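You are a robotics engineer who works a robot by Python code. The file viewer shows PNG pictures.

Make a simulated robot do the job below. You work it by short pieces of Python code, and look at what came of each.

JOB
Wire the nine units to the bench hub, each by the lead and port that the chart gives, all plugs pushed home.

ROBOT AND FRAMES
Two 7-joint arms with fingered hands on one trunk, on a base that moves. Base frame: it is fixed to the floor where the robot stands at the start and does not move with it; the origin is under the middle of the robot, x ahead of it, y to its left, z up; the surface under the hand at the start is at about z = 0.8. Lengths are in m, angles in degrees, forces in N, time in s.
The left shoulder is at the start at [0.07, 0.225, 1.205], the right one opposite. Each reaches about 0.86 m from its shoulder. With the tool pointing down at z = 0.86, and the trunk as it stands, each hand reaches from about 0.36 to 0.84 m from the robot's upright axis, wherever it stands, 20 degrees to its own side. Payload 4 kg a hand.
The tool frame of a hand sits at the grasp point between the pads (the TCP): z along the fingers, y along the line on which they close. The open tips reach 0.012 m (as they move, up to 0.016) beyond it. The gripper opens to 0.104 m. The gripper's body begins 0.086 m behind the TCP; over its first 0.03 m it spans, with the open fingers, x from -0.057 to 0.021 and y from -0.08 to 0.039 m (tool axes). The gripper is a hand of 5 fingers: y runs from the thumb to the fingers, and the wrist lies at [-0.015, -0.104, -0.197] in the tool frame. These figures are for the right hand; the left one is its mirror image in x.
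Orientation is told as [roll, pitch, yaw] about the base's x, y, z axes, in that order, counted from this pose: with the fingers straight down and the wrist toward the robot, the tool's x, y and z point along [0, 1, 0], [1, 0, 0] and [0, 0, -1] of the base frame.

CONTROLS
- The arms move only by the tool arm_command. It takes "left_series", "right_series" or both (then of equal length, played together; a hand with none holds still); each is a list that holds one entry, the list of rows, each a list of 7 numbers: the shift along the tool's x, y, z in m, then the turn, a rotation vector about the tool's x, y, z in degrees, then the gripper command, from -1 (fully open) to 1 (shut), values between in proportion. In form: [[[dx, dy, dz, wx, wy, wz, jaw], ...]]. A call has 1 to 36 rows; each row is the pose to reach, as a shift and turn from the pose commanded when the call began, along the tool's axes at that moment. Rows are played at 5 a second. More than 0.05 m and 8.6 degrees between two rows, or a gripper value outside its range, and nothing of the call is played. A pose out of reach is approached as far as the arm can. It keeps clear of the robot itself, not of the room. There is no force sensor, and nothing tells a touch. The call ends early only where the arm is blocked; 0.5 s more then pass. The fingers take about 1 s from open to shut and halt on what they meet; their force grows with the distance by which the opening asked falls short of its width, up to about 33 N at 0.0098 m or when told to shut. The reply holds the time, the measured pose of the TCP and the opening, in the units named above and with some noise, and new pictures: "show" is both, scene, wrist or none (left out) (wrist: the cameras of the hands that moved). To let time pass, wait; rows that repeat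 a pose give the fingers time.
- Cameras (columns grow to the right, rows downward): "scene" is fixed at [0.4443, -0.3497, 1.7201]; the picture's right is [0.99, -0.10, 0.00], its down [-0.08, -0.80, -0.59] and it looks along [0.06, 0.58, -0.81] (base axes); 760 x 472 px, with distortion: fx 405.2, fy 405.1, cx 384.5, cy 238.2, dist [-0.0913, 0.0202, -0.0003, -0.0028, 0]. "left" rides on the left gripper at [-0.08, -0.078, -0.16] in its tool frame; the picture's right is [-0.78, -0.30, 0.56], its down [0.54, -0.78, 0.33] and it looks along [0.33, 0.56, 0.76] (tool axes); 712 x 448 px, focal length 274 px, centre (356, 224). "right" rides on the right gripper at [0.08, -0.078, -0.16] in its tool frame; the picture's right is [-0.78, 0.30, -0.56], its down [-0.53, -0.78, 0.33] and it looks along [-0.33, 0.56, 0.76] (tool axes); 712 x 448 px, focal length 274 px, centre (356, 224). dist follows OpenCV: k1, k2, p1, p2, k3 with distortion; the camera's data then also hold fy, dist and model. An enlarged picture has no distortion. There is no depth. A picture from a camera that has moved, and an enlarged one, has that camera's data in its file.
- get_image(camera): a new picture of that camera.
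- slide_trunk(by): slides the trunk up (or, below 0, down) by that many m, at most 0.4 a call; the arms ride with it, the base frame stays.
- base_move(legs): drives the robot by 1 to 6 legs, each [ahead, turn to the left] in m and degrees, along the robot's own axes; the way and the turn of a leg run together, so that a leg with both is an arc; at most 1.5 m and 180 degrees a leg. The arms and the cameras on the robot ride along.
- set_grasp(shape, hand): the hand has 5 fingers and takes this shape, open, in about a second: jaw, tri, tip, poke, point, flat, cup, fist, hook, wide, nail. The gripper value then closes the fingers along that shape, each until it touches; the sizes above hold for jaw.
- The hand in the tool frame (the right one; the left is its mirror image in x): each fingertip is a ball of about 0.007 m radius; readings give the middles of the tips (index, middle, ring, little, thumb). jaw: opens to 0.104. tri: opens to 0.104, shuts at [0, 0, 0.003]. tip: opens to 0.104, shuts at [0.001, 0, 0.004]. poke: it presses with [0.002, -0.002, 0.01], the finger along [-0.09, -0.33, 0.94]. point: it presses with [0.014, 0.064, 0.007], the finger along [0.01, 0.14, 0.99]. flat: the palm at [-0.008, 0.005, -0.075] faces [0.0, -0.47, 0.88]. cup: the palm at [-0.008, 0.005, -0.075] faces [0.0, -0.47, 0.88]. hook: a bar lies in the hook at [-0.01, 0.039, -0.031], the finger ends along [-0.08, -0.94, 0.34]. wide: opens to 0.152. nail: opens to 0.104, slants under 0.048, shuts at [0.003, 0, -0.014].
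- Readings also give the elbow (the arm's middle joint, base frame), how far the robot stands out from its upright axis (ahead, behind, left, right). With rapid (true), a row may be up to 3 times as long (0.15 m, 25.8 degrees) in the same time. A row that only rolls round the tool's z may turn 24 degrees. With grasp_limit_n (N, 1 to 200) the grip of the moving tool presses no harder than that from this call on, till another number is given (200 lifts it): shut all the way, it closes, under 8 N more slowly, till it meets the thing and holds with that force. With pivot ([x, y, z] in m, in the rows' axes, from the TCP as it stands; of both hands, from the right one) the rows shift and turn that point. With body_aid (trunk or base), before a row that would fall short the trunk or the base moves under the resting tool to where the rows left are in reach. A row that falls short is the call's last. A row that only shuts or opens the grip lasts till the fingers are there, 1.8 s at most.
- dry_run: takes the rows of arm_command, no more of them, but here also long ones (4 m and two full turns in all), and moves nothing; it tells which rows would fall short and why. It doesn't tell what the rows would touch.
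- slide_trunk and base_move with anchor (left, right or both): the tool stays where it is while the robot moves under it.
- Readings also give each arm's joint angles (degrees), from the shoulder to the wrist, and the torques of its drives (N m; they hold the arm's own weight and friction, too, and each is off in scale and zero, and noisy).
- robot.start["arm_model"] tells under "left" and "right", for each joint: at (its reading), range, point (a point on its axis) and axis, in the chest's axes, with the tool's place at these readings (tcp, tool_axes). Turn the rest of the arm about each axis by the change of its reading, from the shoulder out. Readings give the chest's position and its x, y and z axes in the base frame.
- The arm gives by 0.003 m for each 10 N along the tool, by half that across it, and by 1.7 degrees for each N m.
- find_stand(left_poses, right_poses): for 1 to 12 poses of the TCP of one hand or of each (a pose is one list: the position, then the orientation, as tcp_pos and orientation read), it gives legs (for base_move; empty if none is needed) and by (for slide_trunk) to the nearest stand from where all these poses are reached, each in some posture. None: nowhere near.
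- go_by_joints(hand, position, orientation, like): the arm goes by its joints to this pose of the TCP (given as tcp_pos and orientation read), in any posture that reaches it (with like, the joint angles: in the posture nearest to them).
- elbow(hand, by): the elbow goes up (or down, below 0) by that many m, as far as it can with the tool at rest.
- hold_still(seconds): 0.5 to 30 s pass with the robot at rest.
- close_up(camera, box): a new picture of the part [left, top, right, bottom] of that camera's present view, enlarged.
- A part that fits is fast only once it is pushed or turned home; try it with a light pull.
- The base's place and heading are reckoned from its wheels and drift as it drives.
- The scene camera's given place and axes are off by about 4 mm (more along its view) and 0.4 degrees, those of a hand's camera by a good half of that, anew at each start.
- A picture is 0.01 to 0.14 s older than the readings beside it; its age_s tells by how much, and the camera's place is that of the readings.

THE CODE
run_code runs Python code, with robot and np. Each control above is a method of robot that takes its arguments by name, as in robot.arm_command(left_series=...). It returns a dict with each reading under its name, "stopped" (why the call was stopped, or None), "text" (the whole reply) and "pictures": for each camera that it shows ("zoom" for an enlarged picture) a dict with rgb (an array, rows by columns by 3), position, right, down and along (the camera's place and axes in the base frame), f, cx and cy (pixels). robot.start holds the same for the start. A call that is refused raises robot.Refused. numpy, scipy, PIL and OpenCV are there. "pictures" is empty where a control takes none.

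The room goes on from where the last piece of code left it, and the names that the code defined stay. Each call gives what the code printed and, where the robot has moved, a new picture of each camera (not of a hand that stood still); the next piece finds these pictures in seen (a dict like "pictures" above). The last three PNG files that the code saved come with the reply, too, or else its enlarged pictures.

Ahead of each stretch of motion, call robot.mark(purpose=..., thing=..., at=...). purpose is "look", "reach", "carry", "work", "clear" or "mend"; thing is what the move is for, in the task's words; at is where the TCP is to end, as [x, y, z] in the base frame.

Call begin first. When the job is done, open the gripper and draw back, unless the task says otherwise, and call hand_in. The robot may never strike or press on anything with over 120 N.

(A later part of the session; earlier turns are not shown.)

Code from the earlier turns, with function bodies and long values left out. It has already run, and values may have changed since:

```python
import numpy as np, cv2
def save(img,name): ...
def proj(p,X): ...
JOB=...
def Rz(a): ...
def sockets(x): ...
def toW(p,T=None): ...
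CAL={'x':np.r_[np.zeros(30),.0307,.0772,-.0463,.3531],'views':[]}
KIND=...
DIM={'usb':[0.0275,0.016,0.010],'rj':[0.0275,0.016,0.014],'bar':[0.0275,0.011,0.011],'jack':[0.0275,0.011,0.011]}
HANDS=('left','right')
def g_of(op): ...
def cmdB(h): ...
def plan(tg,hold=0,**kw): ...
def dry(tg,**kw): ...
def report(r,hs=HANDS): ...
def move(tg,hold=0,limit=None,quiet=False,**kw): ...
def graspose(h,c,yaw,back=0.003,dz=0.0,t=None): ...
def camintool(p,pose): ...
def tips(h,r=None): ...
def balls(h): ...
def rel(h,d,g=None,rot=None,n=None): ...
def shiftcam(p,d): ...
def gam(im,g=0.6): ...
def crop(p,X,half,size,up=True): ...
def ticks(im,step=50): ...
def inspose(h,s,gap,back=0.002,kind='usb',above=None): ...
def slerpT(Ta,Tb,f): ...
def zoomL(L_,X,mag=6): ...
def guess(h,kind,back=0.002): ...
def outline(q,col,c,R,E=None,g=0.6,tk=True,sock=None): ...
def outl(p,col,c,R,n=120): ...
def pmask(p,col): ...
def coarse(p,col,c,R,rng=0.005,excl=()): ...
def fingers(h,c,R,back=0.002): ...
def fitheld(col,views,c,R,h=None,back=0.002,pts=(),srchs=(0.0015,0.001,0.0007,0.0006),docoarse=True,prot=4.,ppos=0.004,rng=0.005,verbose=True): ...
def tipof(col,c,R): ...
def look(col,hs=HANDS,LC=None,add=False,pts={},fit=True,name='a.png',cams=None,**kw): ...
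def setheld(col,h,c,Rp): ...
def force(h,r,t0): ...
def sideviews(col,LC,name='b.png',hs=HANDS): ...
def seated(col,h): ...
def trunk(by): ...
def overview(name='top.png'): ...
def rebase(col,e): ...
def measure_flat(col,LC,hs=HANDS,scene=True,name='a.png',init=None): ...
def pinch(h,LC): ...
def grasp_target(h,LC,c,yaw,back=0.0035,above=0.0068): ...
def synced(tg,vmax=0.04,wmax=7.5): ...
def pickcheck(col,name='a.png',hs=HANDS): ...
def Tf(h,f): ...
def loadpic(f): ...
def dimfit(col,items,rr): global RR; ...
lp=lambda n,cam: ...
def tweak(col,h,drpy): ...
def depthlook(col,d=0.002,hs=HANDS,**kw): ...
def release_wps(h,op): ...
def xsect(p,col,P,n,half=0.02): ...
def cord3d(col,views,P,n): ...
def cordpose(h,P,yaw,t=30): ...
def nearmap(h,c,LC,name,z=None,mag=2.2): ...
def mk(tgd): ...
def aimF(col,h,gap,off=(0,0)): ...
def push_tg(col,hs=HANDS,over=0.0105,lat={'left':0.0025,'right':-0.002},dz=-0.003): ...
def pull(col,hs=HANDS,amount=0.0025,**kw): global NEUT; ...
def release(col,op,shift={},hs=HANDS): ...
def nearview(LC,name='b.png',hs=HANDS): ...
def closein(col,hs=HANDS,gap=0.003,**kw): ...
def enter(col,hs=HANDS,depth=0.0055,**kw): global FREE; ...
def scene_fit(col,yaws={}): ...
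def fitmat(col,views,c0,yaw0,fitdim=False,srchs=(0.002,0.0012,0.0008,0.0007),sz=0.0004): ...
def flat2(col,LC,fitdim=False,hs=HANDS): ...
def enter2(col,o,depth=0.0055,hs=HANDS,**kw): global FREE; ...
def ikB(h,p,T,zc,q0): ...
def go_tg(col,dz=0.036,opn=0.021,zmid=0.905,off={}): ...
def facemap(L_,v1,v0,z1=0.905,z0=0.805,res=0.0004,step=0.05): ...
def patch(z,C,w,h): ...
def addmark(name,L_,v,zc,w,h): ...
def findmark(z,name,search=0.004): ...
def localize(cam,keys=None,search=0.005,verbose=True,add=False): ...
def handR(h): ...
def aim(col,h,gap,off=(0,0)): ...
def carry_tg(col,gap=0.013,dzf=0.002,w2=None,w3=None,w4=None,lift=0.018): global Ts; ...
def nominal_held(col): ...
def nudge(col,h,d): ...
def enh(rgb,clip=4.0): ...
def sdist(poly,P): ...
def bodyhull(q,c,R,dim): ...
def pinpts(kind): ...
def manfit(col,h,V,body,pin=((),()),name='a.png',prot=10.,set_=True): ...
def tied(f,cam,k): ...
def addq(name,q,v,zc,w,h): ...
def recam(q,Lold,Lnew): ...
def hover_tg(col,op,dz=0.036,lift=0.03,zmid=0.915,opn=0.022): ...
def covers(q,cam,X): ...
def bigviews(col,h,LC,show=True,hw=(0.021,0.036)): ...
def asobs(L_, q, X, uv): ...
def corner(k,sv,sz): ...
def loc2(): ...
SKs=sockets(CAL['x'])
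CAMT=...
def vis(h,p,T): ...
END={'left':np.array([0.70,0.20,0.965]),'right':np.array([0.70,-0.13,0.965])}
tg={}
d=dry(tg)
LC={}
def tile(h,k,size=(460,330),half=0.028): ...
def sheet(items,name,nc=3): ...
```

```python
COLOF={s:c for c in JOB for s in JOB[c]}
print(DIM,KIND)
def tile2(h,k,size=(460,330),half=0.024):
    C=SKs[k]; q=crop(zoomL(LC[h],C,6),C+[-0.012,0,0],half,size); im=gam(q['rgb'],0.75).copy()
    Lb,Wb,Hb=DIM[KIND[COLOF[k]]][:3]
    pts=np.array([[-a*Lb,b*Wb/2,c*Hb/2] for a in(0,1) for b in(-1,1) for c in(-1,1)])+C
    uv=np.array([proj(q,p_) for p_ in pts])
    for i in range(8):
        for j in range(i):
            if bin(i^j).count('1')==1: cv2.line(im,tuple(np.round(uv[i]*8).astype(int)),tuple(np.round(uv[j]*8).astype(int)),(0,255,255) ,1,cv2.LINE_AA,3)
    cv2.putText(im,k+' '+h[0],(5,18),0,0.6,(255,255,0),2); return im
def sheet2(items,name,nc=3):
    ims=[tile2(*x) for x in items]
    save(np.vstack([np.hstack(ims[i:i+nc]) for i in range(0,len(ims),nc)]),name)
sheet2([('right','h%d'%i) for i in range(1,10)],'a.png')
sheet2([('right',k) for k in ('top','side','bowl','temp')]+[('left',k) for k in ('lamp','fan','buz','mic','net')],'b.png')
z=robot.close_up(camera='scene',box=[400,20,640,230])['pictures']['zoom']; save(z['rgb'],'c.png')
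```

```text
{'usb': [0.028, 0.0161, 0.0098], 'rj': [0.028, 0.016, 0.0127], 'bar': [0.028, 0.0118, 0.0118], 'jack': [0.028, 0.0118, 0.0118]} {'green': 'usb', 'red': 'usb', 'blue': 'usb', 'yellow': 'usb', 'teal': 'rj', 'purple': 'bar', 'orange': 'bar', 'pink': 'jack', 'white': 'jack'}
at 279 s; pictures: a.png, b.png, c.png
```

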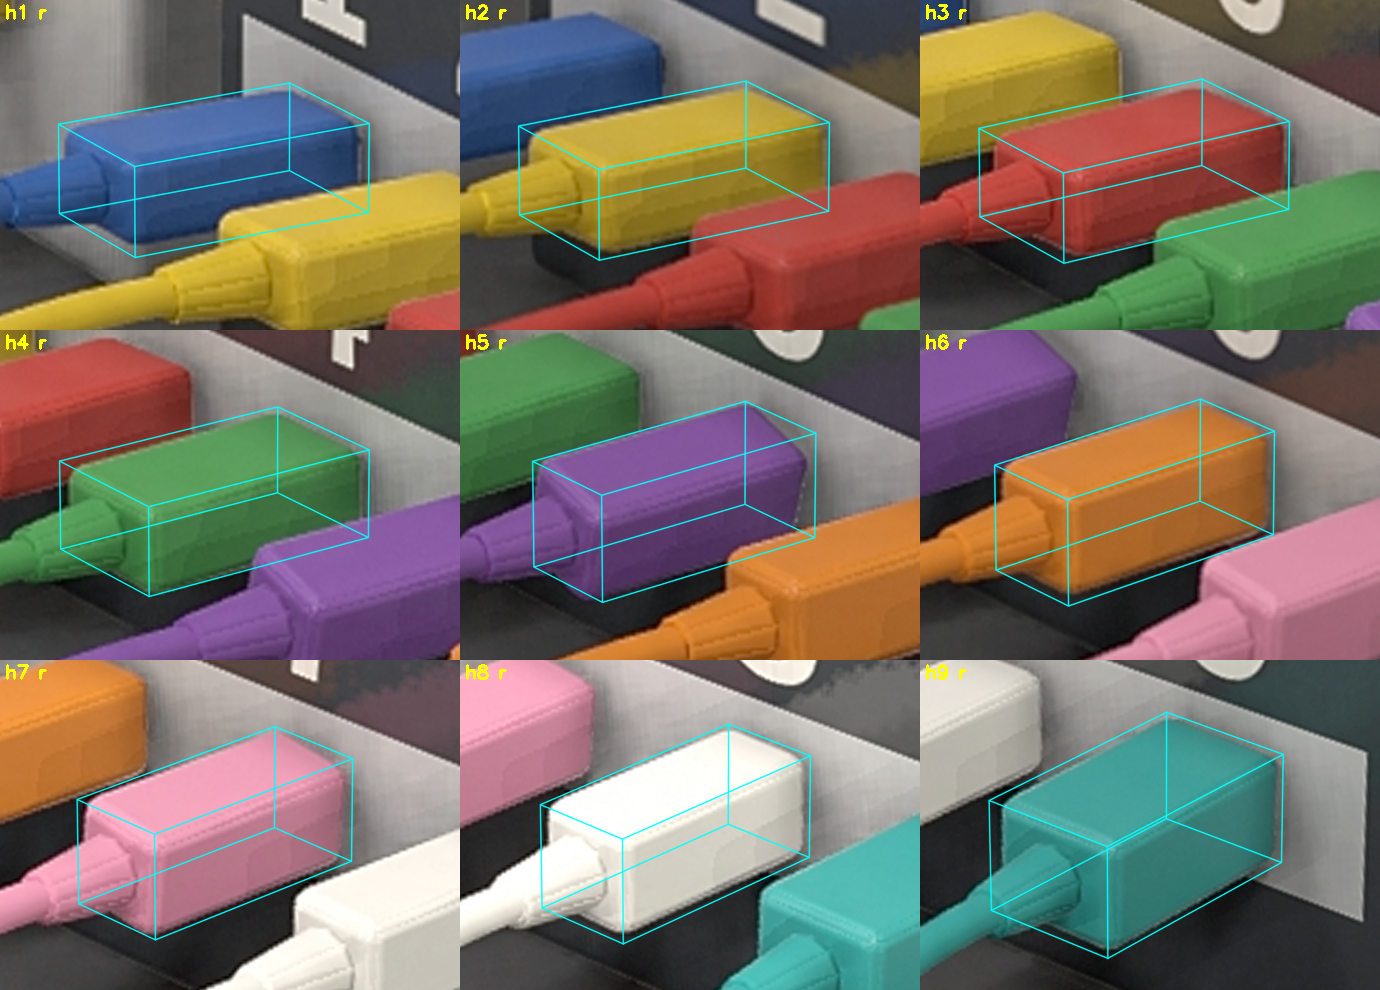

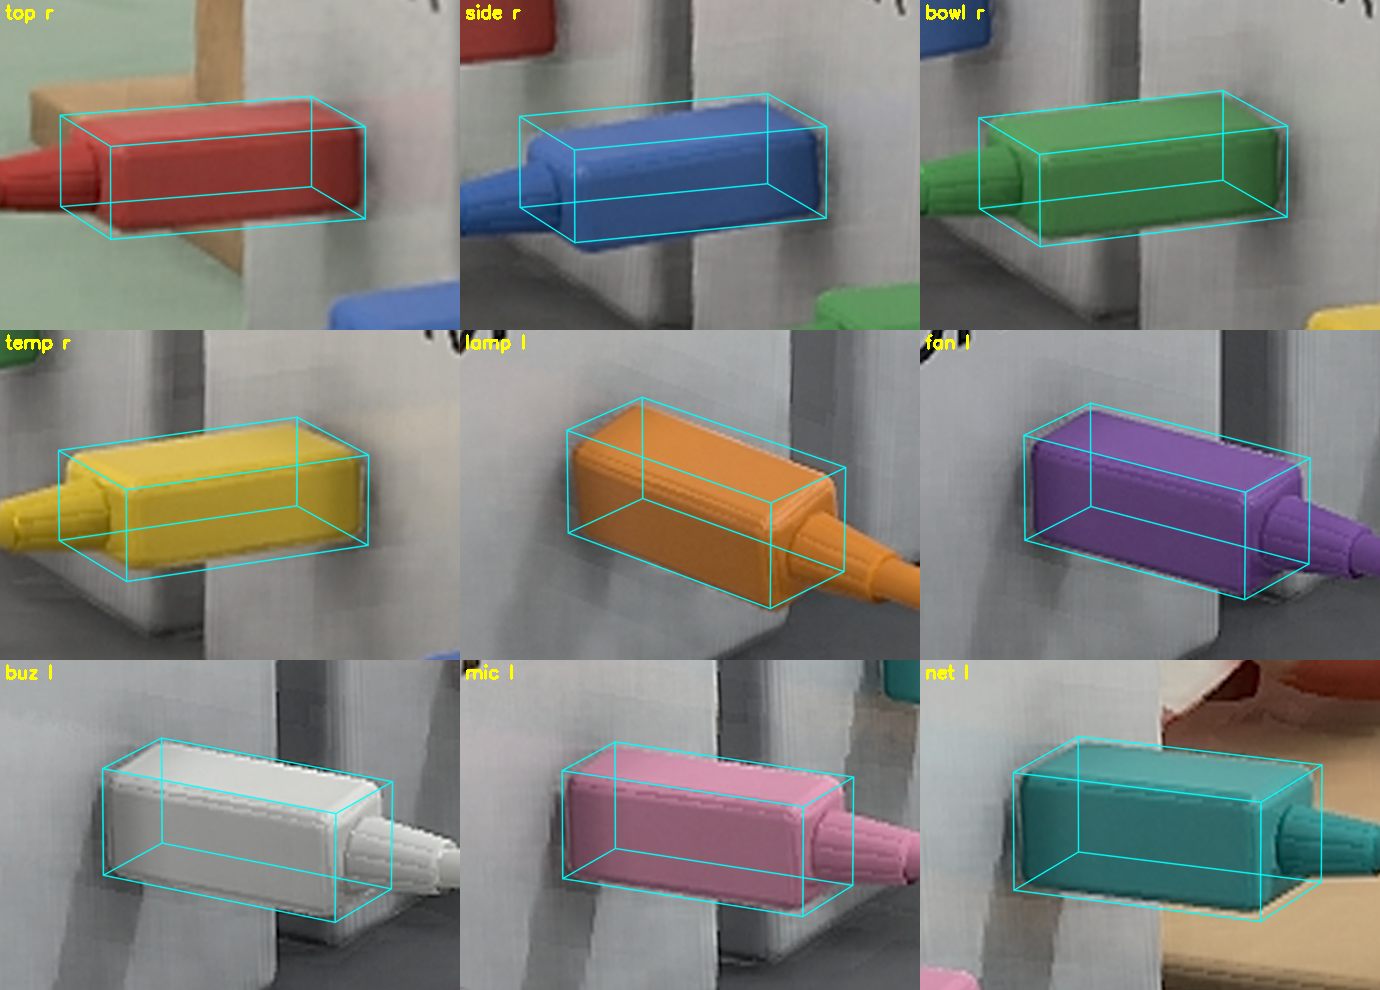

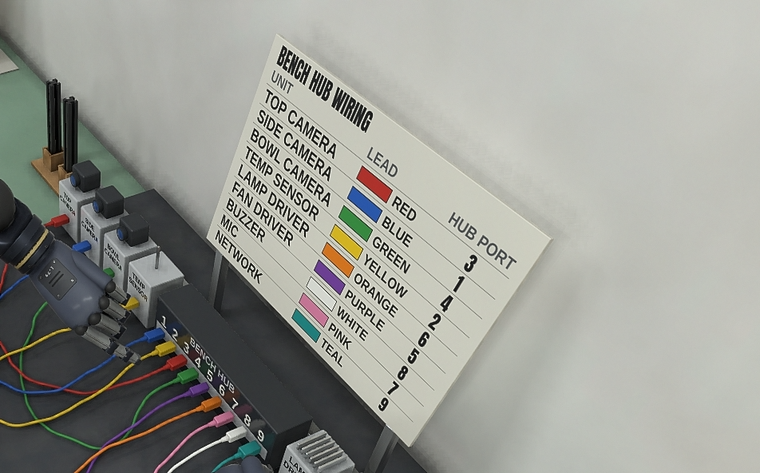

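Request:
hand_in()

```text
Handed in.
```

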